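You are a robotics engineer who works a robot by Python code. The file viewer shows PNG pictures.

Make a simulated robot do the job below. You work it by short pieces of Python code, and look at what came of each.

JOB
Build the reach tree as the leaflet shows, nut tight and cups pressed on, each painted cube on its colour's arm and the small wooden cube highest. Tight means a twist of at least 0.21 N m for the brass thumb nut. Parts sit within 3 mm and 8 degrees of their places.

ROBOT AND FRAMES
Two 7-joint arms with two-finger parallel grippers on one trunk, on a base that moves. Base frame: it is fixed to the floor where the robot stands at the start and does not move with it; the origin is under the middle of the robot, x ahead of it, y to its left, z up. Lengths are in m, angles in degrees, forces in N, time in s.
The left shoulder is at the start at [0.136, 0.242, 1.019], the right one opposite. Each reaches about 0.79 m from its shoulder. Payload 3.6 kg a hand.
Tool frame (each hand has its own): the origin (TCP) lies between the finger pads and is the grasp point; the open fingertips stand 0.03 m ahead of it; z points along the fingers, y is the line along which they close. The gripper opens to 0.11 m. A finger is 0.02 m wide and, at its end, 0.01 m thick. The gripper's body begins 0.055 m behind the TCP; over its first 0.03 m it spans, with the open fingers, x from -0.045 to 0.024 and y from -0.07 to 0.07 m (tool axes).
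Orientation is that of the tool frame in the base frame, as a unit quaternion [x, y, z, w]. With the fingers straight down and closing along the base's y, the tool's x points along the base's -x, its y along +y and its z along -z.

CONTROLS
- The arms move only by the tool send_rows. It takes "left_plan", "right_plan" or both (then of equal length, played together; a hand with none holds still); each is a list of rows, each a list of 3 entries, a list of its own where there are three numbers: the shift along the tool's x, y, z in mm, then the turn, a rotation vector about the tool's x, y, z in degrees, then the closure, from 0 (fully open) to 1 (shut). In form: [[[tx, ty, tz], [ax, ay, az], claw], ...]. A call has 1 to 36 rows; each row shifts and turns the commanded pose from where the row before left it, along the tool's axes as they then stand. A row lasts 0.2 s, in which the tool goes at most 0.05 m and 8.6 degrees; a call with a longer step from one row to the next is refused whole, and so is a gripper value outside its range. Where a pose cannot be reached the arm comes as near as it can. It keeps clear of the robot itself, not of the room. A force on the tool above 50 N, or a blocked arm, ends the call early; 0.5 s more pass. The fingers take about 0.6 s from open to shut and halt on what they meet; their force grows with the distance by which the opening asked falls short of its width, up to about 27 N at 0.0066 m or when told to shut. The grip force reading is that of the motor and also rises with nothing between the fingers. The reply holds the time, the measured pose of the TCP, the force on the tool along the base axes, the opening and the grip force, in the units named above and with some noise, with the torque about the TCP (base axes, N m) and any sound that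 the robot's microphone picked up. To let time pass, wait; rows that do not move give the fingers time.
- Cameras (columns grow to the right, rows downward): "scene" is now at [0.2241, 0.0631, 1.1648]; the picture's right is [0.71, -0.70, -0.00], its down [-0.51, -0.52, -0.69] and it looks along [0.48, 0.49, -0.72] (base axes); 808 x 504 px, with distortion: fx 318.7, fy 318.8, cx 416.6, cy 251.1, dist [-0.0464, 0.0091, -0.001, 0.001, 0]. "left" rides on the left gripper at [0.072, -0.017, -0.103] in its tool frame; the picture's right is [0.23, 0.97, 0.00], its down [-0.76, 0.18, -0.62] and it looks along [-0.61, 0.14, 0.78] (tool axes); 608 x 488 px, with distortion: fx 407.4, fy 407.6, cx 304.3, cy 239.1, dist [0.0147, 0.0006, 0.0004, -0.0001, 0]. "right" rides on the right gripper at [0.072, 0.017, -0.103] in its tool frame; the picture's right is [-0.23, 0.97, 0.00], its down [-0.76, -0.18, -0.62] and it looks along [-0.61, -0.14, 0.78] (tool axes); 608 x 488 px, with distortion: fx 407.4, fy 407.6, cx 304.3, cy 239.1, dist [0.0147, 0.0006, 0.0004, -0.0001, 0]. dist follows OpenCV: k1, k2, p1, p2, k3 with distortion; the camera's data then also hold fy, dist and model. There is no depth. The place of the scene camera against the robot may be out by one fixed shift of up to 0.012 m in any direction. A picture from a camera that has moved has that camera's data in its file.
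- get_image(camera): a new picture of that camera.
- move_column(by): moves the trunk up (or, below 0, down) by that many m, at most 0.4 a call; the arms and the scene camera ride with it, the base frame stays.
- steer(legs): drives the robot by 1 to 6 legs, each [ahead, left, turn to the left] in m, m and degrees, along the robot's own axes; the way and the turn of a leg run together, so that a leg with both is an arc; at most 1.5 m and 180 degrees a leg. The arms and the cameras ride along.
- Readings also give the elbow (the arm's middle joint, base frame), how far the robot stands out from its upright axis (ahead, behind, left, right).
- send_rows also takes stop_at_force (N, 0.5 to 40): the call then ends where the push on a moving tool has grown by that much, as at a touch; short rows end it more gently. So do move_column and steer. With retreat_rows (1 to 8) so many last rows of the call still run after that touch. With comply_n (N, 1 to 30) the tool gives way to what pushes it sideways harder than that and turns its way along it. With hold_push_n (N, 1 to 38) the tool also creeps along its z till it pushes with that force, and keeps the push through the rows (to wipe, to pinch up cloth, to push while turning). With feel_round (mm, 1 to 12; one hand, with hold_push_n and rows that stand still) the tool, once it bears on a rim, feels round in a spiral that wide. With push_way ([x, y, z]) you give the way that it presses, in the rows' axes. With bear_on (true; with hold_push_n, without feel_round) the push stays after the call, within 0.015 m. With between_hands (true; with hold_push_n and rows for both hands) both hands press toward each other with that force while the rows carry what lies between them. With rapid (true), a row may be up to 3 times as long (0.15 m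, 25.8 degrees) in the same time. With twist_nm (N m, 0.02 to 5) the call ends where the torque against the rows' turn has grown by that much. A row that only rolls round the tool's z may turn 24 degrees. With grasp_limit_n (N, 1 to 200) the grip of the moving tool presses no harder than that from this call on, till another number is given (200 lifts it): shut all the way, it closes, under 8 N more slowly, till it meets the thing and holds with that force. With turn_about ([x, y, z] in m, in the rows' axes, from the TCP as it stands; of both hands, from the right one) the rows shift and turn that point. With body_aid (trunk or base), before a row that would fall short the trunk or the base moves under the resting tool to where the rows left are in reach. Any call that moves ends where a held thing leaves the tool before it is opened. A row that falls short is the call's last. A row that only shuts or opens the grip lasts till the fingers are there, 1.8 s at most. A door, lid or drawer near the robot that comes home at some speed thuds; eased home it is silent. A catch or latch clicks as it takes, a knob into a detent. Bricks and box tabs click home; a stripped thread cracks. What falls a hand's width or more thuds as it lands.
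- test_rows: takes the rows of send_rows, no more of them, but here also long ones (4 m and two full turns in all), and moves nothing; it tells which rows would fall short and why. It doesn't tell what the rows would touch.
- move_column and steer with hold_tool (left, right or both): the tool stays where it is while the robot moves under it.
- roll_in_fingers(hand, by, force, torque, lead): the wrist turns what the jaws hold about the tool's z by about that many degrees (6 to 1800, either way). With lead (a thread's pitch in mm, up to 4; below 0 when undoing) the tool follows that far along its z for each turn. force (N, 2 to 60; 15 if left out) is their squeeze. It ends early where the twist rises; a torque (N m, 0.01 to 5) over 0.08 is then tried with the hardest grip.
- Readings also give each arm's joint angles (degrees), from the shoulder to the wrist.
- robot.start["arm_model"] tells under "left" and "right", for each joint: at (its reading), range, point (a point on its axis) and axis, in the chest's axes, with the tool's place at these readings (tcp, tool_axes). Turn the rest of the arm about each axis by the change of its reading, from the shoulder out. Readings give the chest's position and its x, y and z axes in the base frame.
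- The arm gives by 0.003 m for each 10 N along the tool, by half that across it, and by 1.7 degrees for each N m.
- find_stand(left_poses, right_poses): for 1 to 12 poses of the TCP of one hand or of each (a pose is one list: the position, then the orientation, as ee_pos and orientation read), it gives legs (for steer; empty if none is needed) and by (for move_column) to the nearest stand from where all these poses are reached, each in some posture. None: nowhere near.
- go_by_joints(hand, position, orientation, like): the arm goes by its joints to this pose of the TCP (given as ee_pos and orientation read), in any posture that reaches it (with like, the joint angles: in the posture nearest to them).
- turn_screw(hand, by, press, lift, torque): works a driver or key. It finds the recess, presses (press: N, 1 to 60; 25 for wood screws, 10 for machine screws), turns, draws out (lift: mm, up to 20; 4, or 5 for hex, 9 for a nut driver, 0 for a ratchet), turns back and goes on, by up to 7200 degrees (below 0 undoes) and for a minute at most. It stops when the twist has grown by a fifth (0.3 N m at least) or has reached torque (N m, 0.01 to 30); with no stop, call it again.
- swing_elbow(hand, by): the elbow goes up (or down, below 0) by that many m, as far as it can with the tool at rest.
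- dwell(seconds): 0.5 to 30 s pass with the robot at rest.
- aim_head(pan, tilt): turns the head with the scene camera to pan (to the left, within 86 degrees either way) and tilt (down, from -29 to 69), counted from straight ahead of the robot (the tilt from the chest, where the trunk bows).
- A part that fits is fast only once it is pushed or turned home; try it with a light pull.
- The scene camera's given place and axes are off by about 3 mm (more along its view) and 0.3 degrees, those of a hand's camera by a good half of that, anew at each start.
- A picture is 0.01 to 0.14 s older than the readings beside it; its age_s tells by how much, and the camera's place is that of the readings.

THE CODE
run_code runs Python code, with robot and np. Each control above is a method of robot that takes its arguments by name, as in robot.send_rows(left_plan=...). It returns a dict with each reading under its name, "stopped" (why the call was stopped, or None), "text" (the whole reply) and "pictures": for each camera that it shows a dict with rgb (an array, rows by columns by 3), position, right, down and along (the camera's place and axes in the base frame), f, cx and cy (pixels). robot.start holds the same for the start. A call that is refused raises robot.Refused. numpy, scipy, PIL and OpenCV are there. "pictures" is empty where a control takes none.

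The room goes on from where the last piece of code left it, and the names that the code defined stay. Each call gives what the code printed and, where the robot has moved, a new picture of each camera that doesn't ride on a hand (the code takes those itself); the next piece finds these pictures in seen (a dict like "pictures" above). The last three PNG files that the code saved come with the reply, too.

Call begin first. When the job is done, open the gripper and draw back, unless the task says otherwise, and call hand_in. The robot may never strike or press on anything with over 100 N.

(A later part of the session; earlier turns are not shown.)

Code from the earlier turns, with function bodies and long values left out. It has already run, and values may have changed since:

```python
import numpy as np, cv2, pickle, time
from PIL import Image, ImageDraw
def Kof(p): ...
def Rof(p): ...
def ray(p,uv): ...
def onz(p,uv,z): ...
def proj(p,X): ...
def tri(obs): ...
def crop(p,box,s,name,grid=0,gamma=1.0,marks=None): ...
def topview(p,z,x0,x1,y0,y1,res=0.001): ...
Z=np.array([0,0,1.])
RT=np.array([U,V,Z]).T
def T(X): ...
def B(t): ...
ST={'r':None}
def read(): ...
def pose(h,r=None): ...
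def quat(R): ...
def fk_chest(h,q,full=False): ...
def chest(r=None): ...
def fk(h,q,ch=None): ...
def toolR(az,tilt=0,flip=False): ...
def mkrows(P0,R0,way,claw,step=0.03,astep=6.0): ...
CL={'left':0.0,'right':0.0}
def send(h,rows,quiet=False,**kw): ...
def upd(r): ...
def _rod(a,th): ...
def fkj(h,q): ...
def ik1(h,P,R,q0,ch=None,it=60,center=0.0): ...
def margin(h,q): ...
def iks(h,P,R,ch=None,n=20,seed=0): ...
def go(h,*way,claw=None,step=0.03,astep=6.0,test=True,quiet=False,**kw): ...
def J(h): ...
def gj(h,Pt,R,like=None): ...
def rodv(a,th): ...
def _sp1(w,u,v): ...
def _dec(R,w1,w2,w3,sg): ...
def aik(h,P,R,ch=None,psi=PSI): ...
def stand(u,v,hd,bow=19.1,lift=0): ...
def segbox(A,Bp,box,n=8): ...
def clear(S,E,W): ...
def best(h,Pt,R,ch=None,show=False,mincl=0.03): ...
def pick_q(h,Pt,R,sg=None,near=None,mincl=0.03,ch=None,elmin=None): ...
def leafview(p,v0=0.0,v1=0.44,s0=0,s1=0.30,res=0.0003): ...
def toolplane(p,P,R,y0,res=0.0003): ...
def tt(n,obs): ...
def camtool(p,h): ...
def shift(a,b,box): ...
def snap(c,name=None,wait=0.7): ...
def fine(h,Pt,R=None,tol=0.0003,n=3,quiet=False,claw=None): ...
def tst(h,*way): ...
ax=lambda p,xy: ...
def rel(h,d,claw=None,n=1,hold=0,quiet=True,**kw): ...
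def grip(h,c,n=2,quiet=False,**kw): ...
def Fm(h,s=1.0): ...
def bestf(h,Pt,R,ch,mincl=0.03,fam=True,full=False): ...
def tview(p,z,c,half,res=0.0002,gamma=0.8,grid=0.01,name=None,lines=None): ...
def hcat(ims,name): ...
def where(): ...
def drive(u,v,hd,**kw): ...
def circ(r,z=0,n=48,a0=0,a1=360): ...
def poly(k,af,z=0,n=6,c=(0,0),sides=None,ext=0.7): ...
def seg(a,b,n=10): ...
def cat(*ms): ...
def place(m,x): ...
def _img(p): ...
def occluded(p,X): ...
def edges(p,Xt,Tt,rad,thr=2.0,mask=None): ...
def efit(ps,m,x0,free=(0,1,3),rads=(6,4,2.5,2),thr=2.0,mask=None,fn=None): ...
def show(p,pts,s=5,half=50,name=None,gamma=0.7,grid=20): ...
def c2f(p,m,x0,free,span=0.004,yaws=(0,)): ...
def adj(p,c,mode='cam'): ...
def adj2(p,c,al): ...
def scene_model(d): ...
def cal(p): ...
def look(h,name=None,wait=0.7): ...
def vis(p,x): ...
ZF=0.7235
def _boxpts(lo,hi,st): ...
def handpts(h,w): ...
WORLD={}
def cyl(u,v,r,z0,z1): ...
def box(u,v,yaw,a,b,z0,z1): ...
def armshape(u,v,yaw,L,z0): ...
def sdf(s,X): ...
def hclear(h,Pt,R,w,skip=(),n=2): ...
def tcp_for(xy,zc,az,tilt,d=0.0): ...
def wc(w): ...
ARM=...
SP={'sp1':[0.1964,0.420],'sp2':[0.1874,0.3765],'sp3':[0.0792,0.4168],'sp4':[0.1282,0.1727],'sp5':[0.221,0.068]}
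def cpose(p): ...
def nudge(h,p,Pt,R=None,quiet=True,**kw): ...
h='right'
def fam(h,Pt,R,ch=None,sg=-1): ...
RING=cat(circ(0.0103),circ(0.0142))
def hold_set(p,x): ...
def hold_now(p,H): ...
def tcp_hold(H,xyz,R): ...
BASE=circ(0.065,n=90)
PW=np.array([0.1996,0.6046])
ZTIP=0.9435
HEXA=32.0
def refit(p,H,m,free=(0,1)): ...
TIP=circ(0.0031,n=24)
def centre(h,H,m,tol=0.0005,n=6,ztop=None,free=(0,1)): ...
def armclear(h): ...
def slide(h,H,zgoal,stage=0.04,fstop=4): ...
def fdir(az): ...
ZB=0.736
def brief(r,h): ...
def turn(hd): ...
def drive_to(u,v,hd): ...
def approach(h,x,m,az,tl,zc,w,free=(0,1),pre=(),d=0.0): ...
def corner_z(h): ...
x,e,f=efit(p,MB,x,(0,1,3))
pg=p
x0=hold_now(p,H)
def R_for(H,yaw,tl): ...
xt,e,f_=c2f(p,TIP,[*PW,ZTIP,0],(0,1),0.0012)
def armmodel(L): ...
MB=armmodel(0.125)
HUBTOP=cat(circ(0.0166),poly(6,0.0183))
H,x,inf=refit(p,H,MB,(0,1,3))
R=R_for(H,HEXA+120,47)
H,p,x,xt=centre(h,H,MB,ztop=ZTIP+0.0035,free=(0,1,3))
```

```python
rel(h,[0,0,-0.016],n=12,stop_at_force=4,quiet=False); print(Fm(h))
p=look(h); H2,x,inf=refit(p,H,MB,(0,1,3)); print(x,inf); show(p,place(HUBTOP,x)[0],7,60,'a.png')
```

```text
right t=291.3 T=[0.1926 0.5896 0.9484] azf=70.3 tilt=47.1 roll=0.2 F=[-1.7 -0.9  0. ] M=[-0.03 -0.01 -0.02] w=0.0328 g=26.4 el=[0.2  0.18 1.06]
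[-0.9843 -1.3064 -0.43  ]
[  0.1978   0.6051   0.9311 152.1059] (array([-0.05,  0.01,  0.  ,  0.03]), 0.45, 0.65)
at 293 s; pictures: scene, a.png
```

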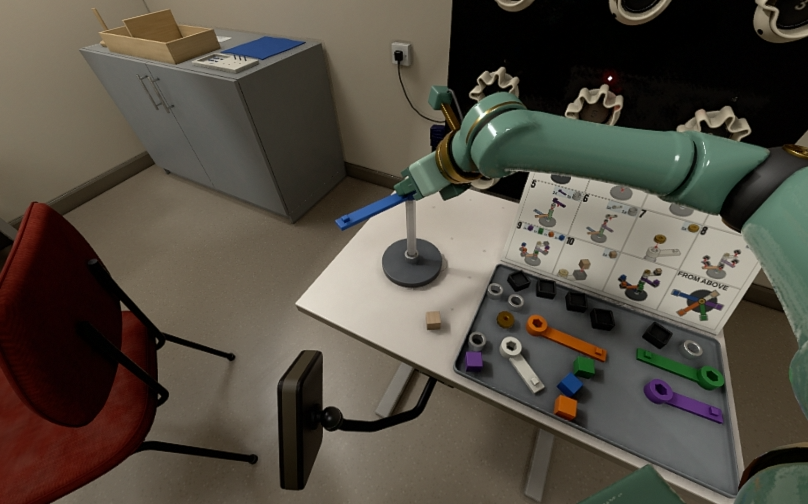

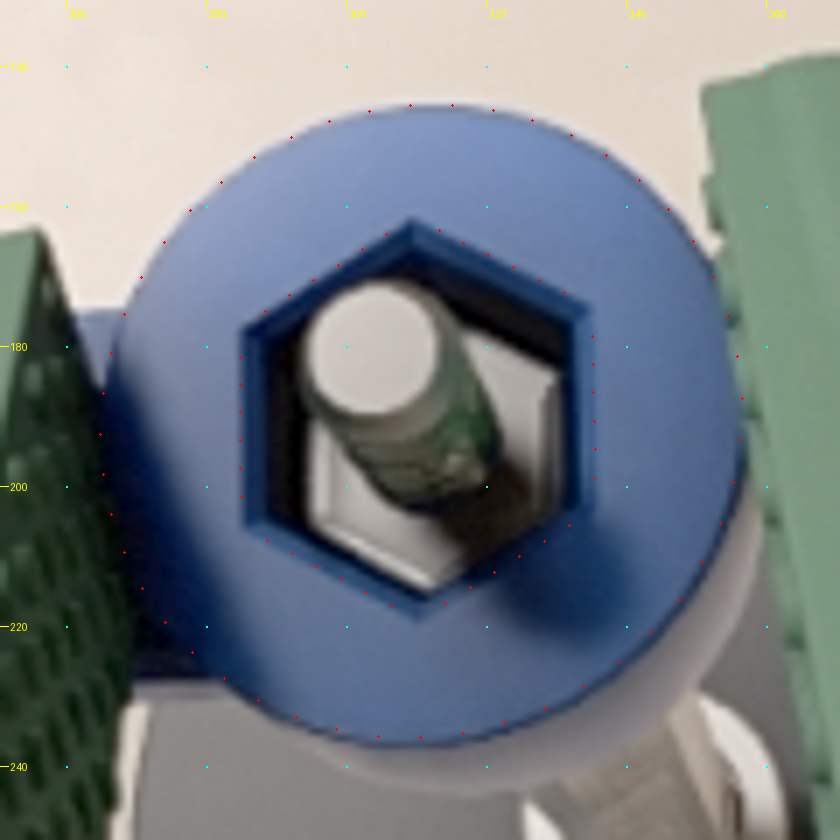

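```python
def slide(h,H,zseat,stage=0.035,fstop=5):
    ok=False
    for i in range(16):
        F=Fm(h,0.6); P,R=pose(h); c=T(P)+RT.T@R@H['o']; z=c[2]
        print(' z',round(z,4),'F',np.round(F,1),'xy',np.round(c[:2],4),'el',np.round(T(ST['r'][h+'_elbow']),2),armclear(h))
        if z<zseat+0.004 and F[2]>1.0: return True
        if z<zseat-0.004: print('too deep'); return False
        if F[2]>2.5 and np.linalg.norm(F[:2])<1.0: print('blocked'); return False
        if armclear(h)<0.035: print('elbow near'); return False
        lat=np.where(np.abs(F[:2])>0.6,F[:2]*0.00025,0)
        if np.linalg.norm(lat)>0.0003: rel(h,[*lat,0])
        if z>zseat+0.009:
            dz=min(stage,z-zseat-0.006); n=int(np.ceil(dz/0.004)); fs=fstop
        else: dz=z-zseat+0.004; n=max(2,int(dz/0.001)); fs=4
        P,R=pose(h); r=upd(robot.send_rows(**{h+'_plan':[[(R.T@np.array([0,0,-dz*1000/n])).tolist(),[0,0,0],CL[h]]]*n},stop_at_force=fs))
        for l in r['text'].split('\n'):
            if 'sound' in l or 'heard' in l or 'left the' in l: print(l)
    return False
ok=slide(h,H,ZB+0.038); print(ok)
p=look(h); crop(p,(0,0,608,300),2.5,'a.png'); print(J(h))
```

```text
z 0.9309 F [-0.9 -1.4 -0.2] xy [0.1984 0.6043] el [0.2  0.18 1.06] 0.103
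 z 0.8938 F [-0.3 -3.3 -0.8] xy [0.1991 0.6044] el [0.19 0.17 1.04] 0.101
 z 0.8598 F [-2.1 -2.1  0.2] xy [0.1967 0.6042] el [0.19 0.17 1.03] 0.101
 z 0.825 F [-1.  -1.6 -0.6] xy [0.1985 0.604 ] el [0.19 0.17 1.01] 0.104
 z 0.7899 F [-1.6 -1.3  0.1] xy [0.2002 0.6043] el [0.18 0.18 0.99] 0.11
 z 0.7808 F [-0.9 -1.  -0.4] xy [0.1983 0.6048] el [0.18 0.18 0.99] 0.111
 z 0.7752 F [-1.1 -1.   1.4] xy [0.2    0.6045] el [0.18 0.18 0.99] 0.111
True
[  70.5   47.9  -81.   103.4   43.9  -50.3 -117.4]
at 313 s; pictures: scene, a.png
```

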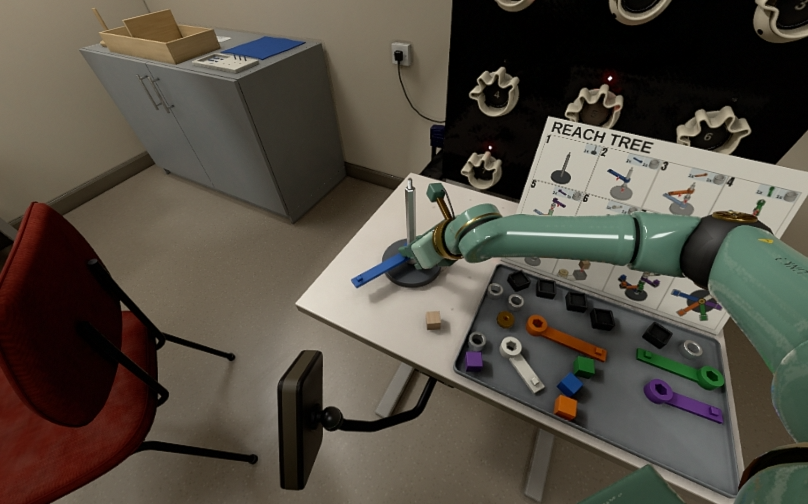

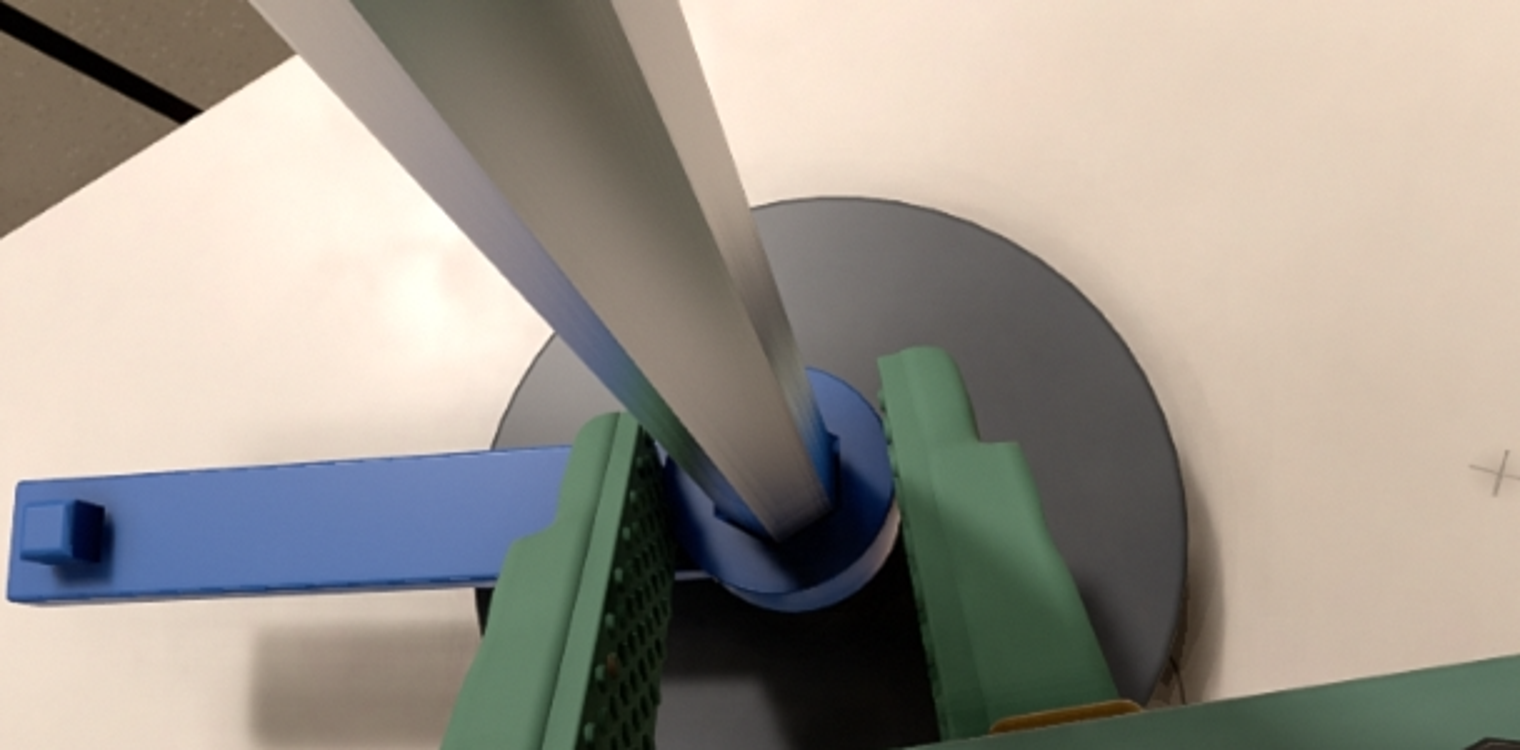

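```python
def azof(h):
    Rt=RT.T@pose(h)[1]; return np.degrees(np.arctan2(Rt[0,1],-Rt[1,1]))
def release(h,w,name='a.png'):
    az=azof(h); grip(h,wc(w),quiet=True)
    rel(h,-0.004*fdir(az)+[0,0,0.014],n=2); rel(h,-0.045*fdir(az)+[0,0,0.035],n=3,quiet=False)
    p=look(h); crop(p,(0,0,608,300),2,name)
    P=T(pose(h)[0]); go(h,(P-0.03*fdir(az)+[0,0,0.02],None),([0.13,0.52,max(1.01,P[2]+0.02)],toolR(50,45,True)))
    return p
p=release(h,0.05)
WORLD['tblue']=armshape(*PW,152,0.125,ZB+0.018)
xb,e,f_=efit(p,BASE,[*PW,ZB,0,1],(0,1),rads=(6,4,2.5,2)); print('base',xb,e,f_)
turn(0)
for az in (20,30,40):
    Pt,R=tcp_for(SP['sp5'],ZF+0.004,az,46); print(az,hclear(h,Pt,R,0.04,('sp5',),3),bestf(h,Pt,R,None,0.02,full=True))
p,x,Pt,R=approach(h,np.array(SP['sp5']+[0.742,0]),RING,33,46,ZF+0.004,0.04)
print(hclear(h,Pt,R,0.04,('sp5',),3))
crop(p,(100,0,550,300),2.5,'b.png',marks=proj(p,B(place(RING,x)[0])))
```

```text
right t=315.8 T=[0.1735 0.5443 0.8408] azf=70.1 tilt=47.1 roll=0.2 F=[-0.2  1.  -0.4] M=[ 0.03  0.05 -0.02] w=0.0506 g=0.0 el=[0.18 0.13 1.01]
right t=318.5 T=[0.1314 0.5182 1.0128] azf=49.9 tilt=44.9 roll=-0.0 F=[-0.8  0.2  0. ] M=[0.01 0.   0.03] w=0.0506 g=0.1 el=[0.2  0.18 1.09]
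base [0.198  0.6045 0.736  0.     1.    ] 0.09908569335606844 0.6
drive (array([-0.3581,  0.2777]), 1.3000000000000007) None [0.541, 0.308, 0.695, 0.539] []
20 [(7.5, 'fing', 'cup5'), (11.0, 'fing', 'rim'), (12.0, 'fing', 'green')] (array([  82.,   55., -105.,  109.,   26.,  -45.,  -92.]), array([-0.06, -0.2 ,  1.02]), np.float64(0.11), np.float64(0.09))
30 [(10.0, 'fing', 'cup5'), (11.1, 'fing', 'rim'), (11.5, 'fing', 'green')] (array([  79.,   58., -102.,  106.,   32.,  -33., -113.]), array([-0.07, -0.21,  1.02]), np.float64(0.11), np.float64(0.09))
40 [(9.0, 'fing', 'green'), (11.9, 'fing', 'rim'), (13.3, 'fing', 'cup5')] (array([  77.,   59.,  -97.,  102.,   53.,  -24., -146.]), array([-0.08, -0.21,  1.02]), np.float64(0.11), np.float64(0.08))
right t=324.6 T=[0.2083 0.0603 0.8108] azf=32.9 tilt=45.9 roll=0.2 F=[-0.1  0.6 -1. ] M=[ 0.   -0.02  0.01] w=0.0405 g=0.0 el=[-0.1  -0.22  1.01]
[  68.8   61.8  -78.8  112.3   54.9  -42.5 -135.7]
 fit [0.2226 0.0687 0.742  0.    ] 0.98 0.5
 fit [0.2226 0.0682 0.742  0.    ] 1.26 0.48 off [-0.6 -0.8 18.1]
[(10.1, 'fing', 'cup5'), (11.3, 'fing', 'rim'), (11.9, 'fing', 'green')]
at 327 s; pictures: scene, a.png, b.png
```

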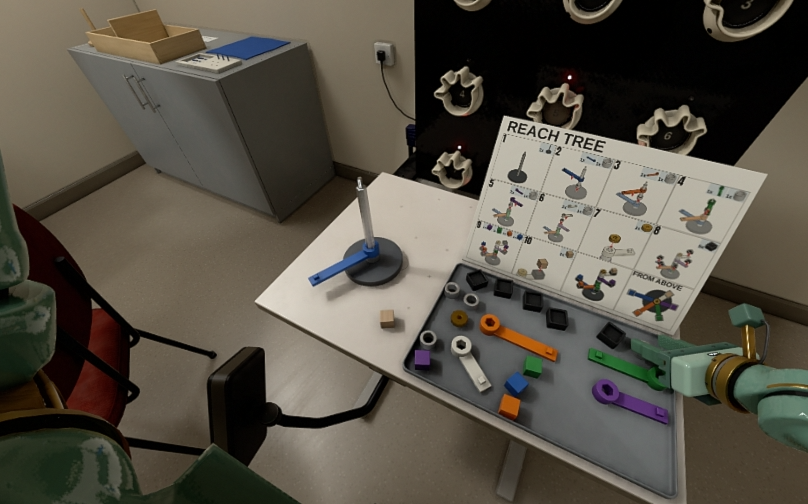

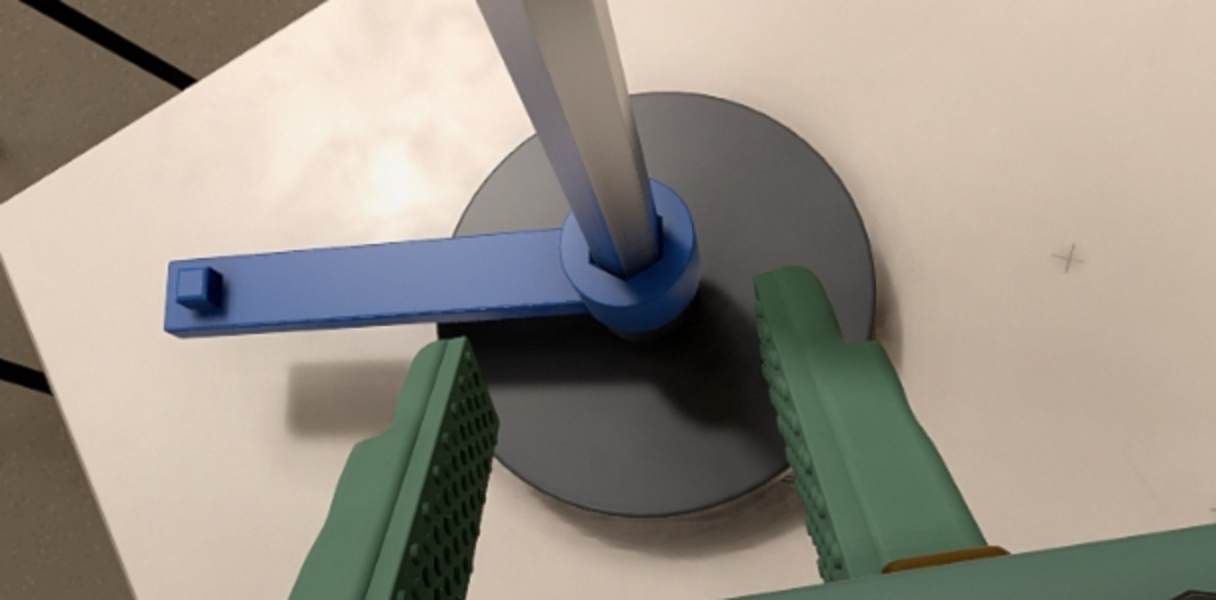

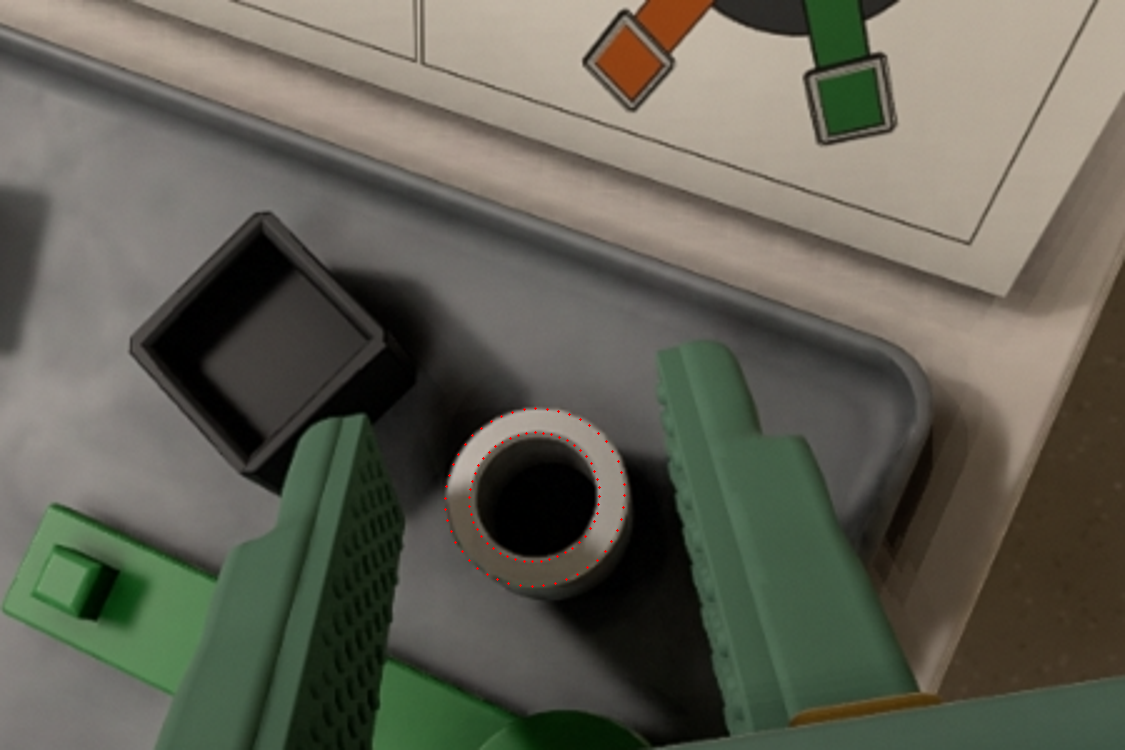

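```python
RING=cat(circ(0.0140),circ(0.0101,0,32),circ(0.0094,-0.0007,32))
def finish_pick(h,p,x,m,az,tl,zc,free=(0,1),touch=False,name='a.png',d=0.0):
    Pt,R=tcp_for(x,zc,az,tl,d)
    if touch:
        r=nudge(h,p,Pt-[0,0,0.004],R,step=0.002,stop_at_force=3.5,quiet=False); print(' corner',corner_z(h))
        if r['stopped']: rel(h,[0,0,0.001])
    else:
        r=nudge(h,p,Pt,R,step=0.003,stop_at_force=4,quiet=False); print(' corner',corner_z(h))
        if r['stopped']: raise RuntimeError('touched something')
    if corner_z(h)>zc+0.003: raise RuntimeError('too high')
    p=look(h); x,e,f=efit(p,m,x,free,rads=(4,2.5,1.5)); off=cpose(p)[0]-tcp_for(x,zc,az,tl,d)[0]; print(' off',np.round(off*1e3,1),round(e,2),round(f,2))
    if np.linalg.norm(off[:2])>0.0012: rel(h,[-off[0],-off[1],0])
    grip(h,1.0)
    pg=look(h); x,e,f=efit(pg,m,x,free,rads=(5,3,2,1.5)); H=hold_set(pg,x); print(' held',x,H['o'],round(e,2),round(f,2))
    rel(h,[0,0,0.012],n=3); rel(h,[0,0,0.04],n=4)
    p=look(h); H,x,inf=refit(p,H,m,free); print(' lifted',x,inf)
    uv=proj(p,B(place(m,x)[0])); c=proj(p,B(x[:3])); bx=(c[0]-110,c[1]-75,c[0]+110,c[1]+75)
    hcat([crop(pg,bx,3,None),crop(p,bx,3,None,marks=uv)],name)
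    return H
def over_post(h,H,m,R,height,free=(0,1),name='b.png',mshow=None):
    go(h,(tcp_hold(H,np.r_[PW,0.995],R),R),(tcp_hold(H,np.r_[PW,ZTIP+height+0.008],R),R)); print(J(h))
    p=look(h); H,x,inf=refit(p,H,m,free); print(x,inf)
    nudge(h,p,tcp_hold(H,np.r_[PW,ZTIP+height-0.016],R),R,step=0.005,stop_at_force=4,quiet=False)
    H,p,x,xt=centre(h,H,m,ztop=ZTIP+height-0.0165,free=free)
    show(p,np.vstack([place(mshow or m,x)[0],place(TIP,xt)[0]]),6,60,name)
    return H,np.linalg.norm((xt-x)[:2])
PW=np.array([0.1987,0.605])
H=finish_pick(h,p,x,RING,33,46,ZF+0.004); del WORLD['sp5']
go(h,([0.15,0.07,0.92],None),([0.14,0.13,1.02],toolR(10,46,True)))
turn(45)
H,err=over_post(h,H,RING,toolR(50,46,True),0.018)
```

```text
right t=329.0 T=[0.2101 0.0619 0.7549] azf=33.2 tilt=45.8 roll=-0.3 F=[-0.7 -0.3  0.6] M=[ 0.01 -0.06 -0.02] w=0.0405 g=0.0 el=[-0.09 -0.21  0.99]
 corner 0.7268201469923021
 off [0.3 1.1 0.5] 0.71 0.65
right t=330.5 T=[0.2103 0.0613 0.7544] azf=33.2 tilt=45.8 roll=-0.3 F=[ 0.1 -0.2  0.4] M=[-0.02  0.02  0.03] w=0.0277 g=27.0 el=[-0.09 -0.21  0.99]
 held [0.2219 0.0697 0.742  0.    ] [-0.0003  0.      0.0199] 0.67 0.63
 lifted [0.2224 0.0693 0.7948 0.0177] (array([-0.04, -0.06,  0.  ,  0.  ]), 0.79, 0.57)
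right t=336.3 T=[0.1409 0.1284 1.0198] azf=10.1 tilt=46.3 roll=-0.1 F=[-0.8  0.  -0.4] M=[-0.01  0.   -0.02] w=0.0277 g=26.8 el=[-0.02 -0.18  1.09]
drive (array([-0.3583,  0.2777]), 44.8) None [0.524, 0.322, 0.695, 0.533] []
right t=341.7 T=[0.1885 0.5921 0.9829] azf=50.4 tilt=45.7 roll=-0.1 F=[ 0.4  0.1 -0.7] M=[-0.02 -0.01  0.01] w=0.0277 g=27.1 el=[0.19 0.22 1.06]
[ 92.1  42.2 -74.4 113.8  73.8 -96.1 -86.6]
[ 0.1975  0.604   0.9699 17.0747] (array([-0.26, -0.17,  0.  ,  0.  ]), 0.7, 0.68)
right t=343.7 T=[0.1894 0.5946 0.9592] azf=50.3 tilt=46.1 roll=-0.1 F=[ 0.1  0.3 -0.7] M=[-0.    0.01  0.01] w=0.0277 g=27.3 el=[0.19 0.22 1.05]
 top [ 0.1988  0.6058  0.9459 17.1249] err mm [-0.43 -0.83] 0.49 0.96 (array([-0.04, -0.03,  0.  ,  0.  ]), 0.68, 0.66)
 top [ 0.1987  0.6061  0.9453 17.0844] err mm [ 0.04 -0.79] 0.46 0.96 (array([ 0.07, -0.02,  0.  ,  0.  ]), 0.88, 0.66)
 top [ 0.1983  0.6052  0.9457 17.1039] err mm [0.24 0.4 ] 0.54 0.92 (array([ 0.04, -0.02,  0.  ,  0.  ]), 0.98, 0.62)
at 346 s; pictures: scene, a.png, b.png
```

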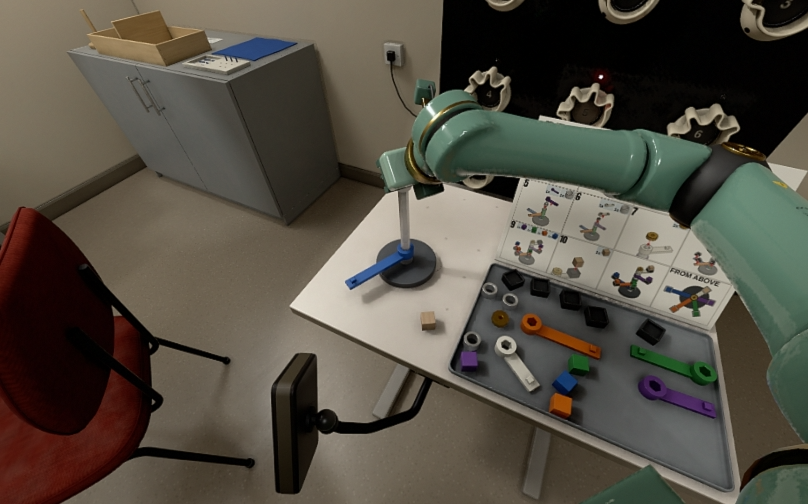

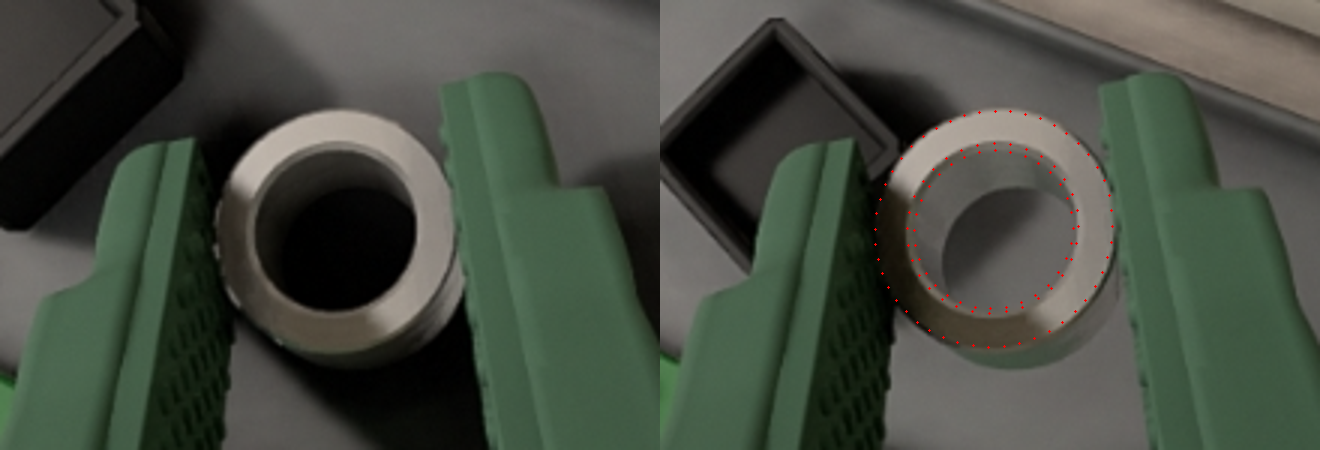

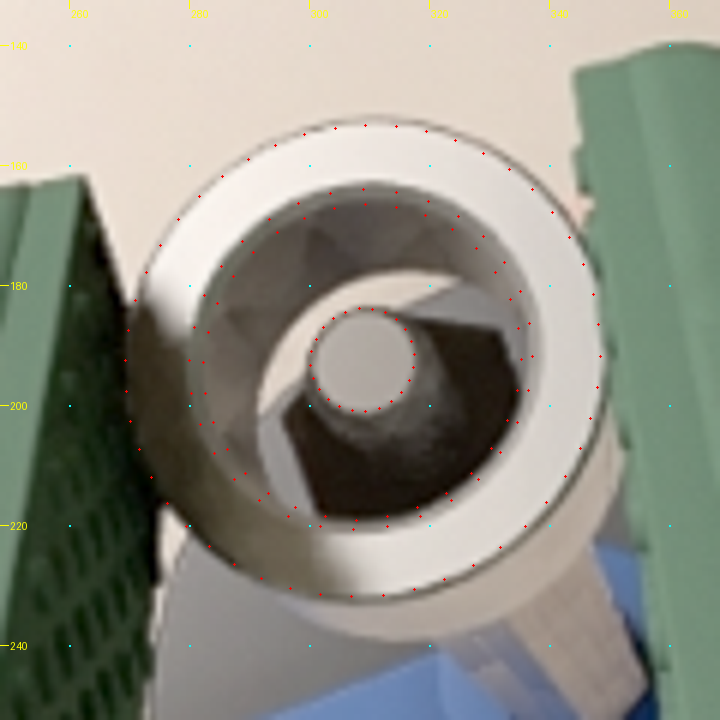

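```python
ok=slide(h,H,0.793); print(ok)
assert ok
p=release(h,0.046)
WORLD['stack']=[cyl(*PW,0.0142,ZB,0.793)]
for hd in (25,35,45):
    ch=stand(-0.358,0.28,hd,13.1,0.074)
    for az in (80,90):
        Pt,R=tcp_for(ARM['orange'],ZF+0.004,az,45)
        print(hd,az,hclear(h,Pt,R,0.046,(('orange','fing'),)),bestf(h,Pt,R,ch,0.02,full=True),bestf(h,Pt+[0,0,0.08],R,ch,0.02))
for az in (25,35):
    for z in (0.797,0.97):
        Pt,R=tcp_for(PW,z,az,45); print(az,z,bestf(h,Pt,R,None,0.02,full=True),hclear(h,Pt,R,0.034,(('post','fing'),)))
```

```text
z 0.9449 F [-0.1  0.3 -0.2] xy [0.1985 0.6039] el [0.19 0.22 1.05] 0.105
 z 0.9114 F [-1.6  0.4  0. ] xy [0.1979 0.6042] el [0.19 0.21 1.03] 0.104
 z 0.8736 F [ 0.4 -0.8  0.1] xy [0.1986 0.6039] el [0.18 0.21 1.02] 0.105
 z 0.8405 F [-0.4 -0.  -0.5] xy [0.1994 0.6046] el [0.18 0.21 1.  ] 0.11
 z 0.8045 F [-0.9 -1.2  0.3] xy [0.1992 0.6039] el [0.17 0.21 0.98] 0.113
 z 0.7993 F [-0.4 -0.8 -0.3] xy [0.1975 0.6045] el [0.17 0.21 0.98] 0.113
 z 0.793 F [-0.9 -0.9  0.9] xy [0.1988 0.6058] el [0.17 0.21 0.98] 0.113
 z 0.7929 F [ 1.1 -1.8  1.6] xy [0.1985 0.6058] el [0.17 0.21 0.97] 0.113
True
right t=370.7 T=[0.1565 0.558  0.8568] azf=50.2 tilt=46.3 roll=-0.1 F=[ 0.1  0.6 -0.6] M=[-0.01  0.02 -0.04] w=0.0458 g=0.0 el=[0.18 0.19 0.99]
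right t=373.3 T=[0.1309 0.5177 1.0084] azf=49.6 tilt=45.1 roll=-0.2 F=[-0.1 -0.2  0.8] M=[-0.02  0.02  0.02] w=0.0458 g=0.1 el=[0.2  0.18 1.08]
25 80 [(14.4, 'body', 'cg'), (18.1, 'fing', 'white')] (array([  88.,   60., -116.,  115.,   44.,  -18., -145.]), array([ 0.1 , -0.06,  1.05]), np.float64(0.11), np.float64(0.11)) 19
25 90 [(17.7, 'fing', 'white'), (19.1, 'fing', 'sp2')] (array([  86.,   60., -112.,  110.,   90.,  -18.,  162.]), array([ 0.1 , -0.06,  1.04]), np.float64(0.11), np.float64(0.09)) 24
35 80 [(14.4, 'body', 'cg'), (18.1, 'fing', 'white')] (array([  83.,   76., -115.,  122.,   30.,  -17., -136.]), array([ 0.11, -0.05,  1.06]), np.float64(0.11), np.float64(0.11)) 12
35 90 [(17.7, 'fing', 'white'), (19.1, 'fing', 'sp2')] (array([  78.,   76., -107.,  117.,   83.,  -15.,  164.]), array([ 0.11, -0.05,  1.06]), np.float64(0.11), np.float64(0.11)) 17
45 80 [(14.4, 'body', 'cg'), (18.1, 'fing', 'white')] (array([  29.,   91.,  -67.,  126.,   -2.,  -13., -108.]), array([ 0.12, -0.03,  1.09]), np.float64(0.11), np.float64(0.11)) -1
45 90 [(17.7, 'fing', 'white'), (19.1, 'fing', 'sp2')] (array([ 112.,   91., -147.,  121.,   87.,   -8.,  154.]), array([ 0.11, -0.03,  1.08]), np.float64(0.11), np.float64(0.11)) -1
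25 0.797 (array([  89.,   29.,  -98.,  100.,   60., -101.,  -48.]), array([0.17, 0.28, 1.03]), np.float64(0.11), np.float64(0.04)) [(4.9, 'fing', 'stack'), (15.5, 'cam', 'post')]
25 0.97 (array([ 121.,   30., -107.,  107.,   89., -101.,  -48.]), array([0.17, 0.28, 1.18]), np.float64(0.2), np.float64(0.09)) [(101.4, 'body', 'post'), (166.4, 'wrist', 'post')]
35 0.797 (array([  93.,   33., -104.,  104.,   55.,  -88.,  -57.]), array([0.18, 0.27, 1.05]), np.float64(0.11), np.float64(0.04)) [(4.9, 'fing', 'stack'), (15.3, 'cam', 'post')]
35 0.97 (array([ 126.,   33., -113.,  110.,   83.,  -86.,  -60.]), array([0.17, 0.26, 1.2 ]), np.float64(0.21), np.float64(0.08)) [(101.3, 'body', 'post'), (166.3, 'wrist', 'post')]
at 373 s; pictures: scene, a.png
```

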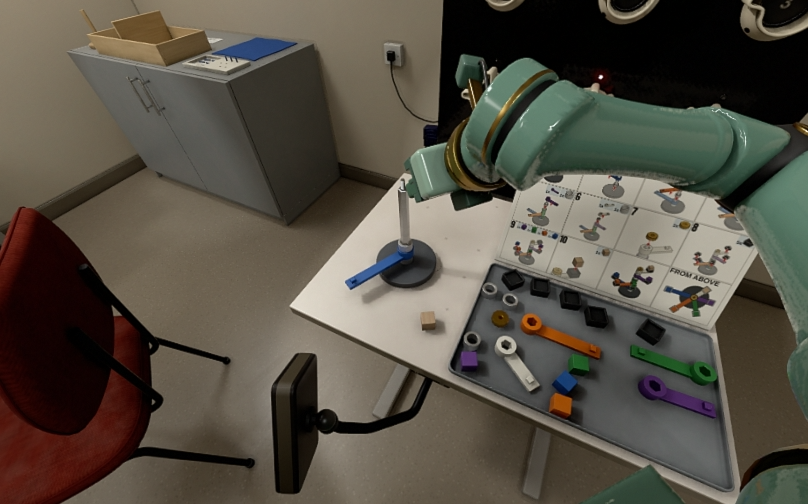

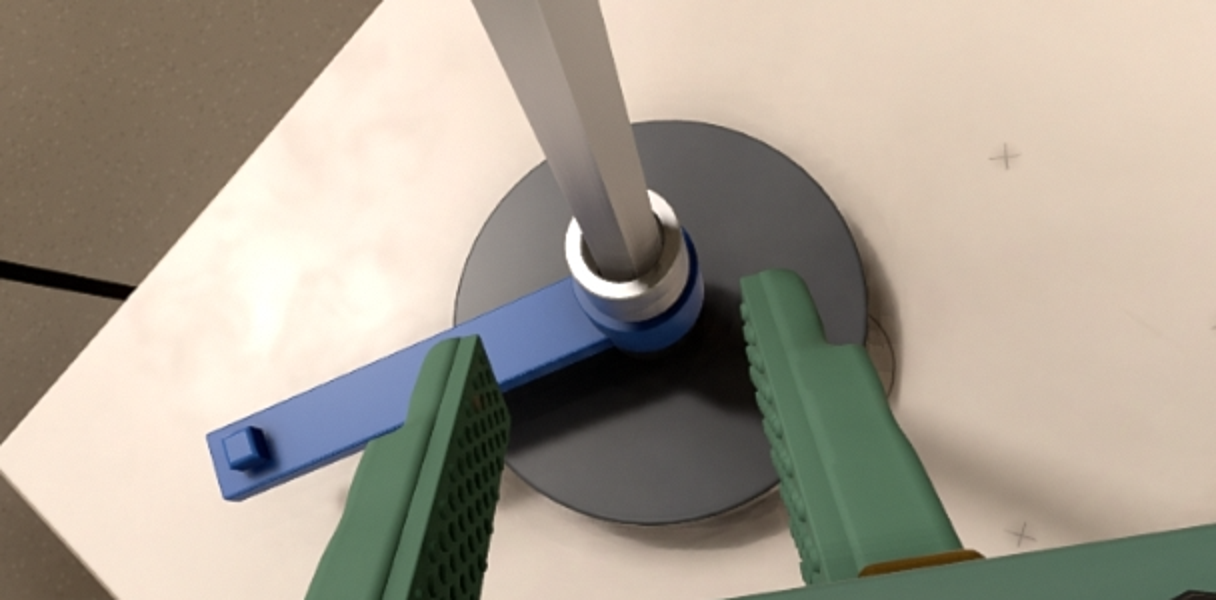

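```python
turn(20)
MO=armmodel(0.110)
p,x,Pt,R=approach(h,np.array([0.1541,0.3291,0.7437,-92.3]),MO,76,45,ZF+0.005,0.047,(0,1,3),pre=[([0.15,0.30,0.92],toolR(55,45,True))])
print(hclear(h,Pt,R,0.047,(('orange','fing'),),3))
crop(p,(100,0,550,300),2.5,'a.png',marks=proj(p,B(place(MO,x)[0])))
```

```text
drive (array([-0.3545,  0.2808]), 19.700000000000003) None [0.543, 0.312, 0.695, 0.531] []
right t=378.7 T=[0.1509 0.3138 0.8113] azf=76.1 tilt=44.9 roll=0.0 F=[ 0.1 -0.   0. ] M=[ 0.03 -0.01  0.  ] w=0.0469 g=0.1 el=[ 0.05 -0.09  0.99]
[  65.4   57.2  -77.1  120.    68.5  -45.2 -159.3]
 fit [  0.1544   0.3286   0.7437 -89.3927] 0.82 0.64
 fit [  0.1541   0.3291   0.7437 -91.4691] 0.59 0.69 off [-0.6  3.5 19.4]
[(15.4, 'body', 'cg'), (18.4, 'fing', 'white'), (21.2, 'fing', 'nut')]
at 381 s; pictures: scene, a.png
```

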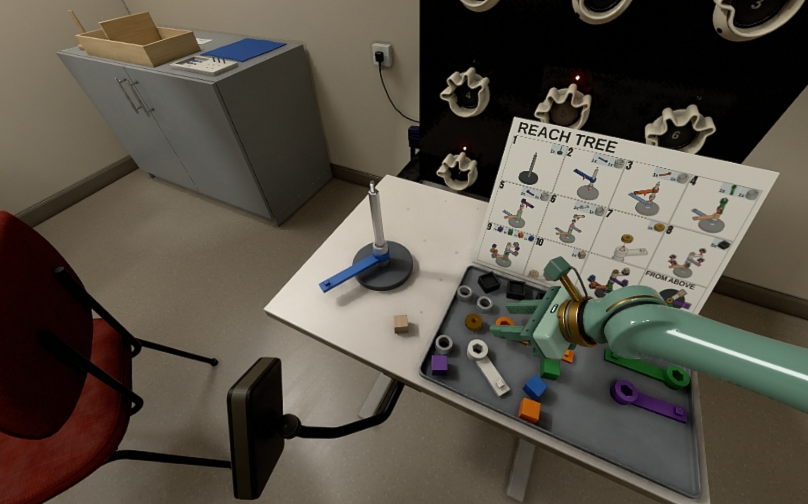

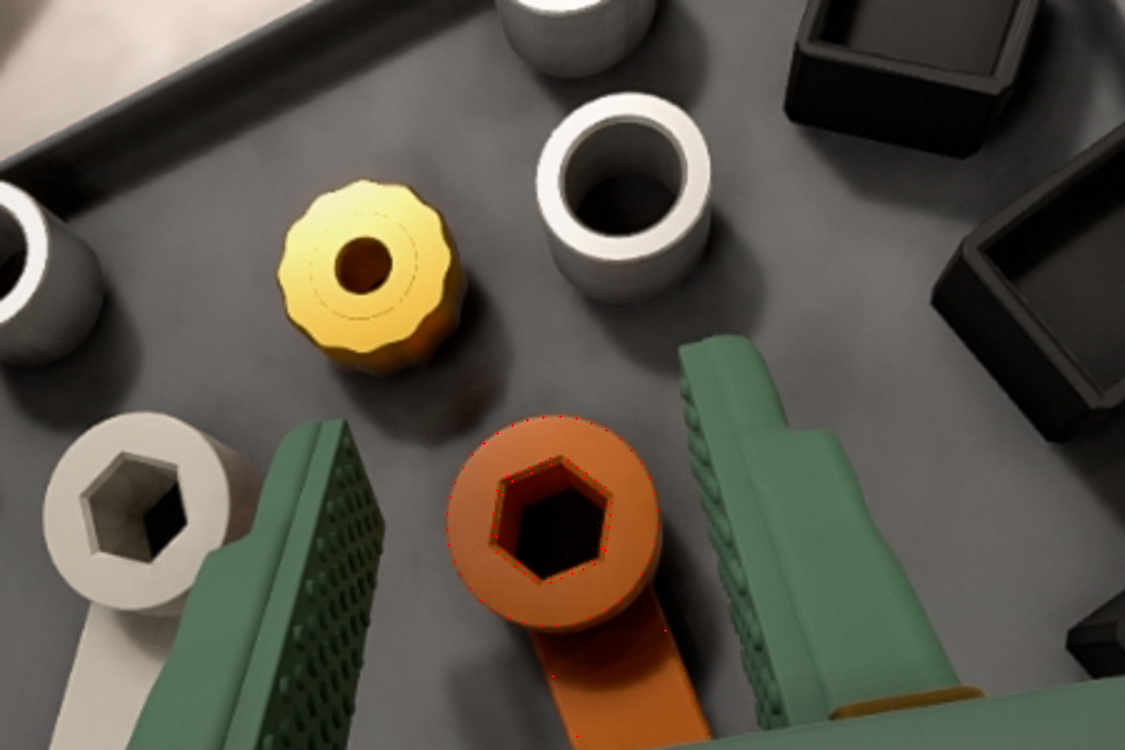

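```python
x[3]=-92.3
H=finish_pick(h,p,x,MO,76,45,ZF+0.005,free=(0,1)); del WORLD['orange']
go(h,([0.15,0.31,0.90],toolR(60,45,True)),([0.14,0.33,1.02],toolR(15,45,True))); print(J(h))
turn(45)
R=R_for(H,HEXA+180,45)
H,err=over_post(h,H,MO,R,0.020,mshow=HUBTOP)
p=look(h); print(refit(p,H,MO,(0,1,3))[1:])
```

```text
right t=383.1 T=[0.1516 0.3137 0.757 ] azf=75.9 tilt=45.5 roll=0.1 F=[ 0.2  0.5 -1. ] M=[ 0.04  0.03 -0.01] w=0.0469 g=0.0 el=[ 0.04 -0.09  0.97]
 corner 0.7288516196071019
 off [-0.  -1.2  1.4] 0.66 0.75
right t=384.9 T=[0.1515 0.3142 0.7568] azf=75.9 tilt=45.5 roll=-0.0 F=[ 0.  -0.2 -0. ] M=[-0.01 -0.03 -0.05] w=0.0326 g=26.7 el=[ 0.05 -0.09  0.97]
 held [  0.1546   0.3281   0.7437 -92.3   ] [0.0003 0.0002 0.0207] 0.77 0.63
 lifted [  0.1544   0.3293   0.797  -92.2552] (array([0.06, 0.04, 0.  , 0.  ]), 0.83, 0.63)
right t=391.2 T=[0.141  0.3321 1.0199] azf=14.7 tilt=44.9 roll=0.3 F=[ 0.5  0.6 -1.8] M=[ 0.01 -0.    0.  ] w=0.0326 g=26.6 el=[0.13 0.03 1.12]
[ 105.7   34.   -81.5  134.1  102.7 -133.   -34.1]
drive (array([-0.3568,  0.2795]), 44.400000000000006) None [0.515, 0.321, 0.695, 0.457] []
right t=396.4 T=[0.1829 0.6008 0.987 ] azf=20.3 tilt=45.5 roll=-0.0 F=[0.4 0.6 0.1] M=[-0.02 -0.01  0.02] w=0.0326 g=26.9 el=[0.18 0.29 1.09]
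[  99.3   28.3  -82.4  104.9   87.9 -127.6  -41.8]
[   0.198     0.6066    0.9738 -147.8786] (array([-0.11, -0.09,  0.  ,  0.  ]), 0.51, 0.54)
right t=398.8 T=[0.1851 0.6001 0.9594] azf=20.4 tilt=45.4 roll=-0.1 F=[ 0.5 -0.4 -0.1] M=[-0.01 -0.02 -0.03] w=0.0326 g=26.8 el=[0.18 0.29 1.07]
 top [   0.1993    0.605     0.946  -147.8697] err mm [-0.91 -0.07] 0.21 1.0 (array([ 0.03, -0.03,  0.  ,  0.  ]), 0.67, 0.56)
 top [   0.1989    0.6054    0.9462 -147.8132] err mm [ 0.05 -0.22] 0.24 0.88 (array([ 0.02, -0.02,  0.  ,  0.  ]), 0.64, 0.56)
(array([   0.199 ,    0.6054,    0.9461, -149.7713]), (array([ 0.  ,  0.03,  0.  , -1.95]), 0.69, 0.51))
at 401 s; pictures: scene, a.png, b.png
```

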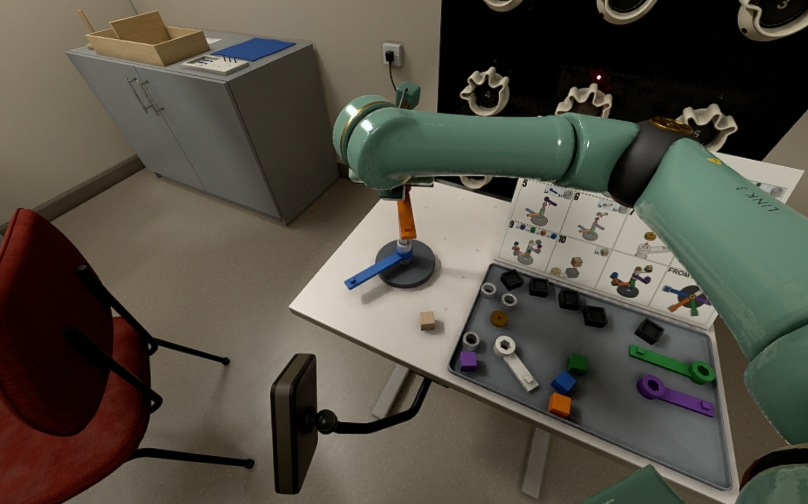

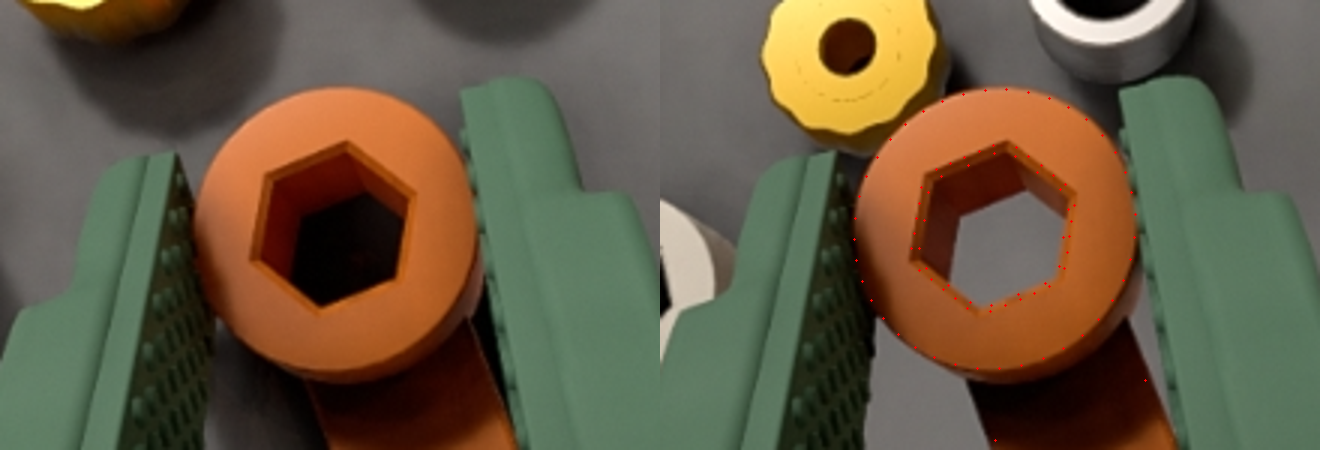

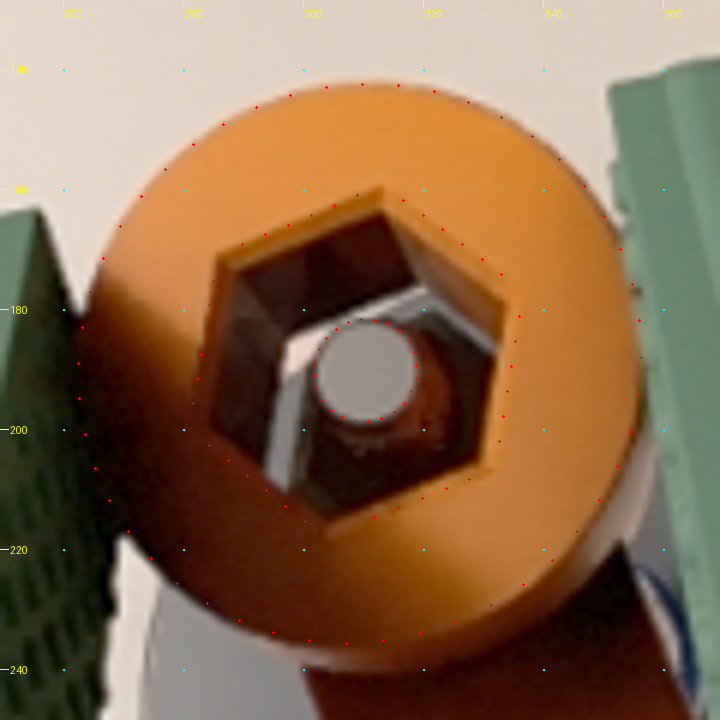

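```python
H,x,inf=refit(p,H,MO,(0,1,3))
c=proj(p,B(x[:3])); bx=(c[0]-32,c[1]-32,c[0]+32,c[1]+32)
m=np.vstack([place(poly(6,0.016,n=7,ext=1),np.r_[x[:2],0.9225,HEXA])[0]]); m2=place(poly(6,0.0168,-0.0192,n=7,ext=1),x)[0]
hcat([crop(p,bx,9,None,gamma=0.5),crop(p,bx,9,None,gamma=0.5,marks=proj(p,B(m))),crop(p,bx,9,None,gamma=0.5,marks=proj(p,B(m2)))],'a.png')
```

```text
at 401 s; pictures: a.png
```

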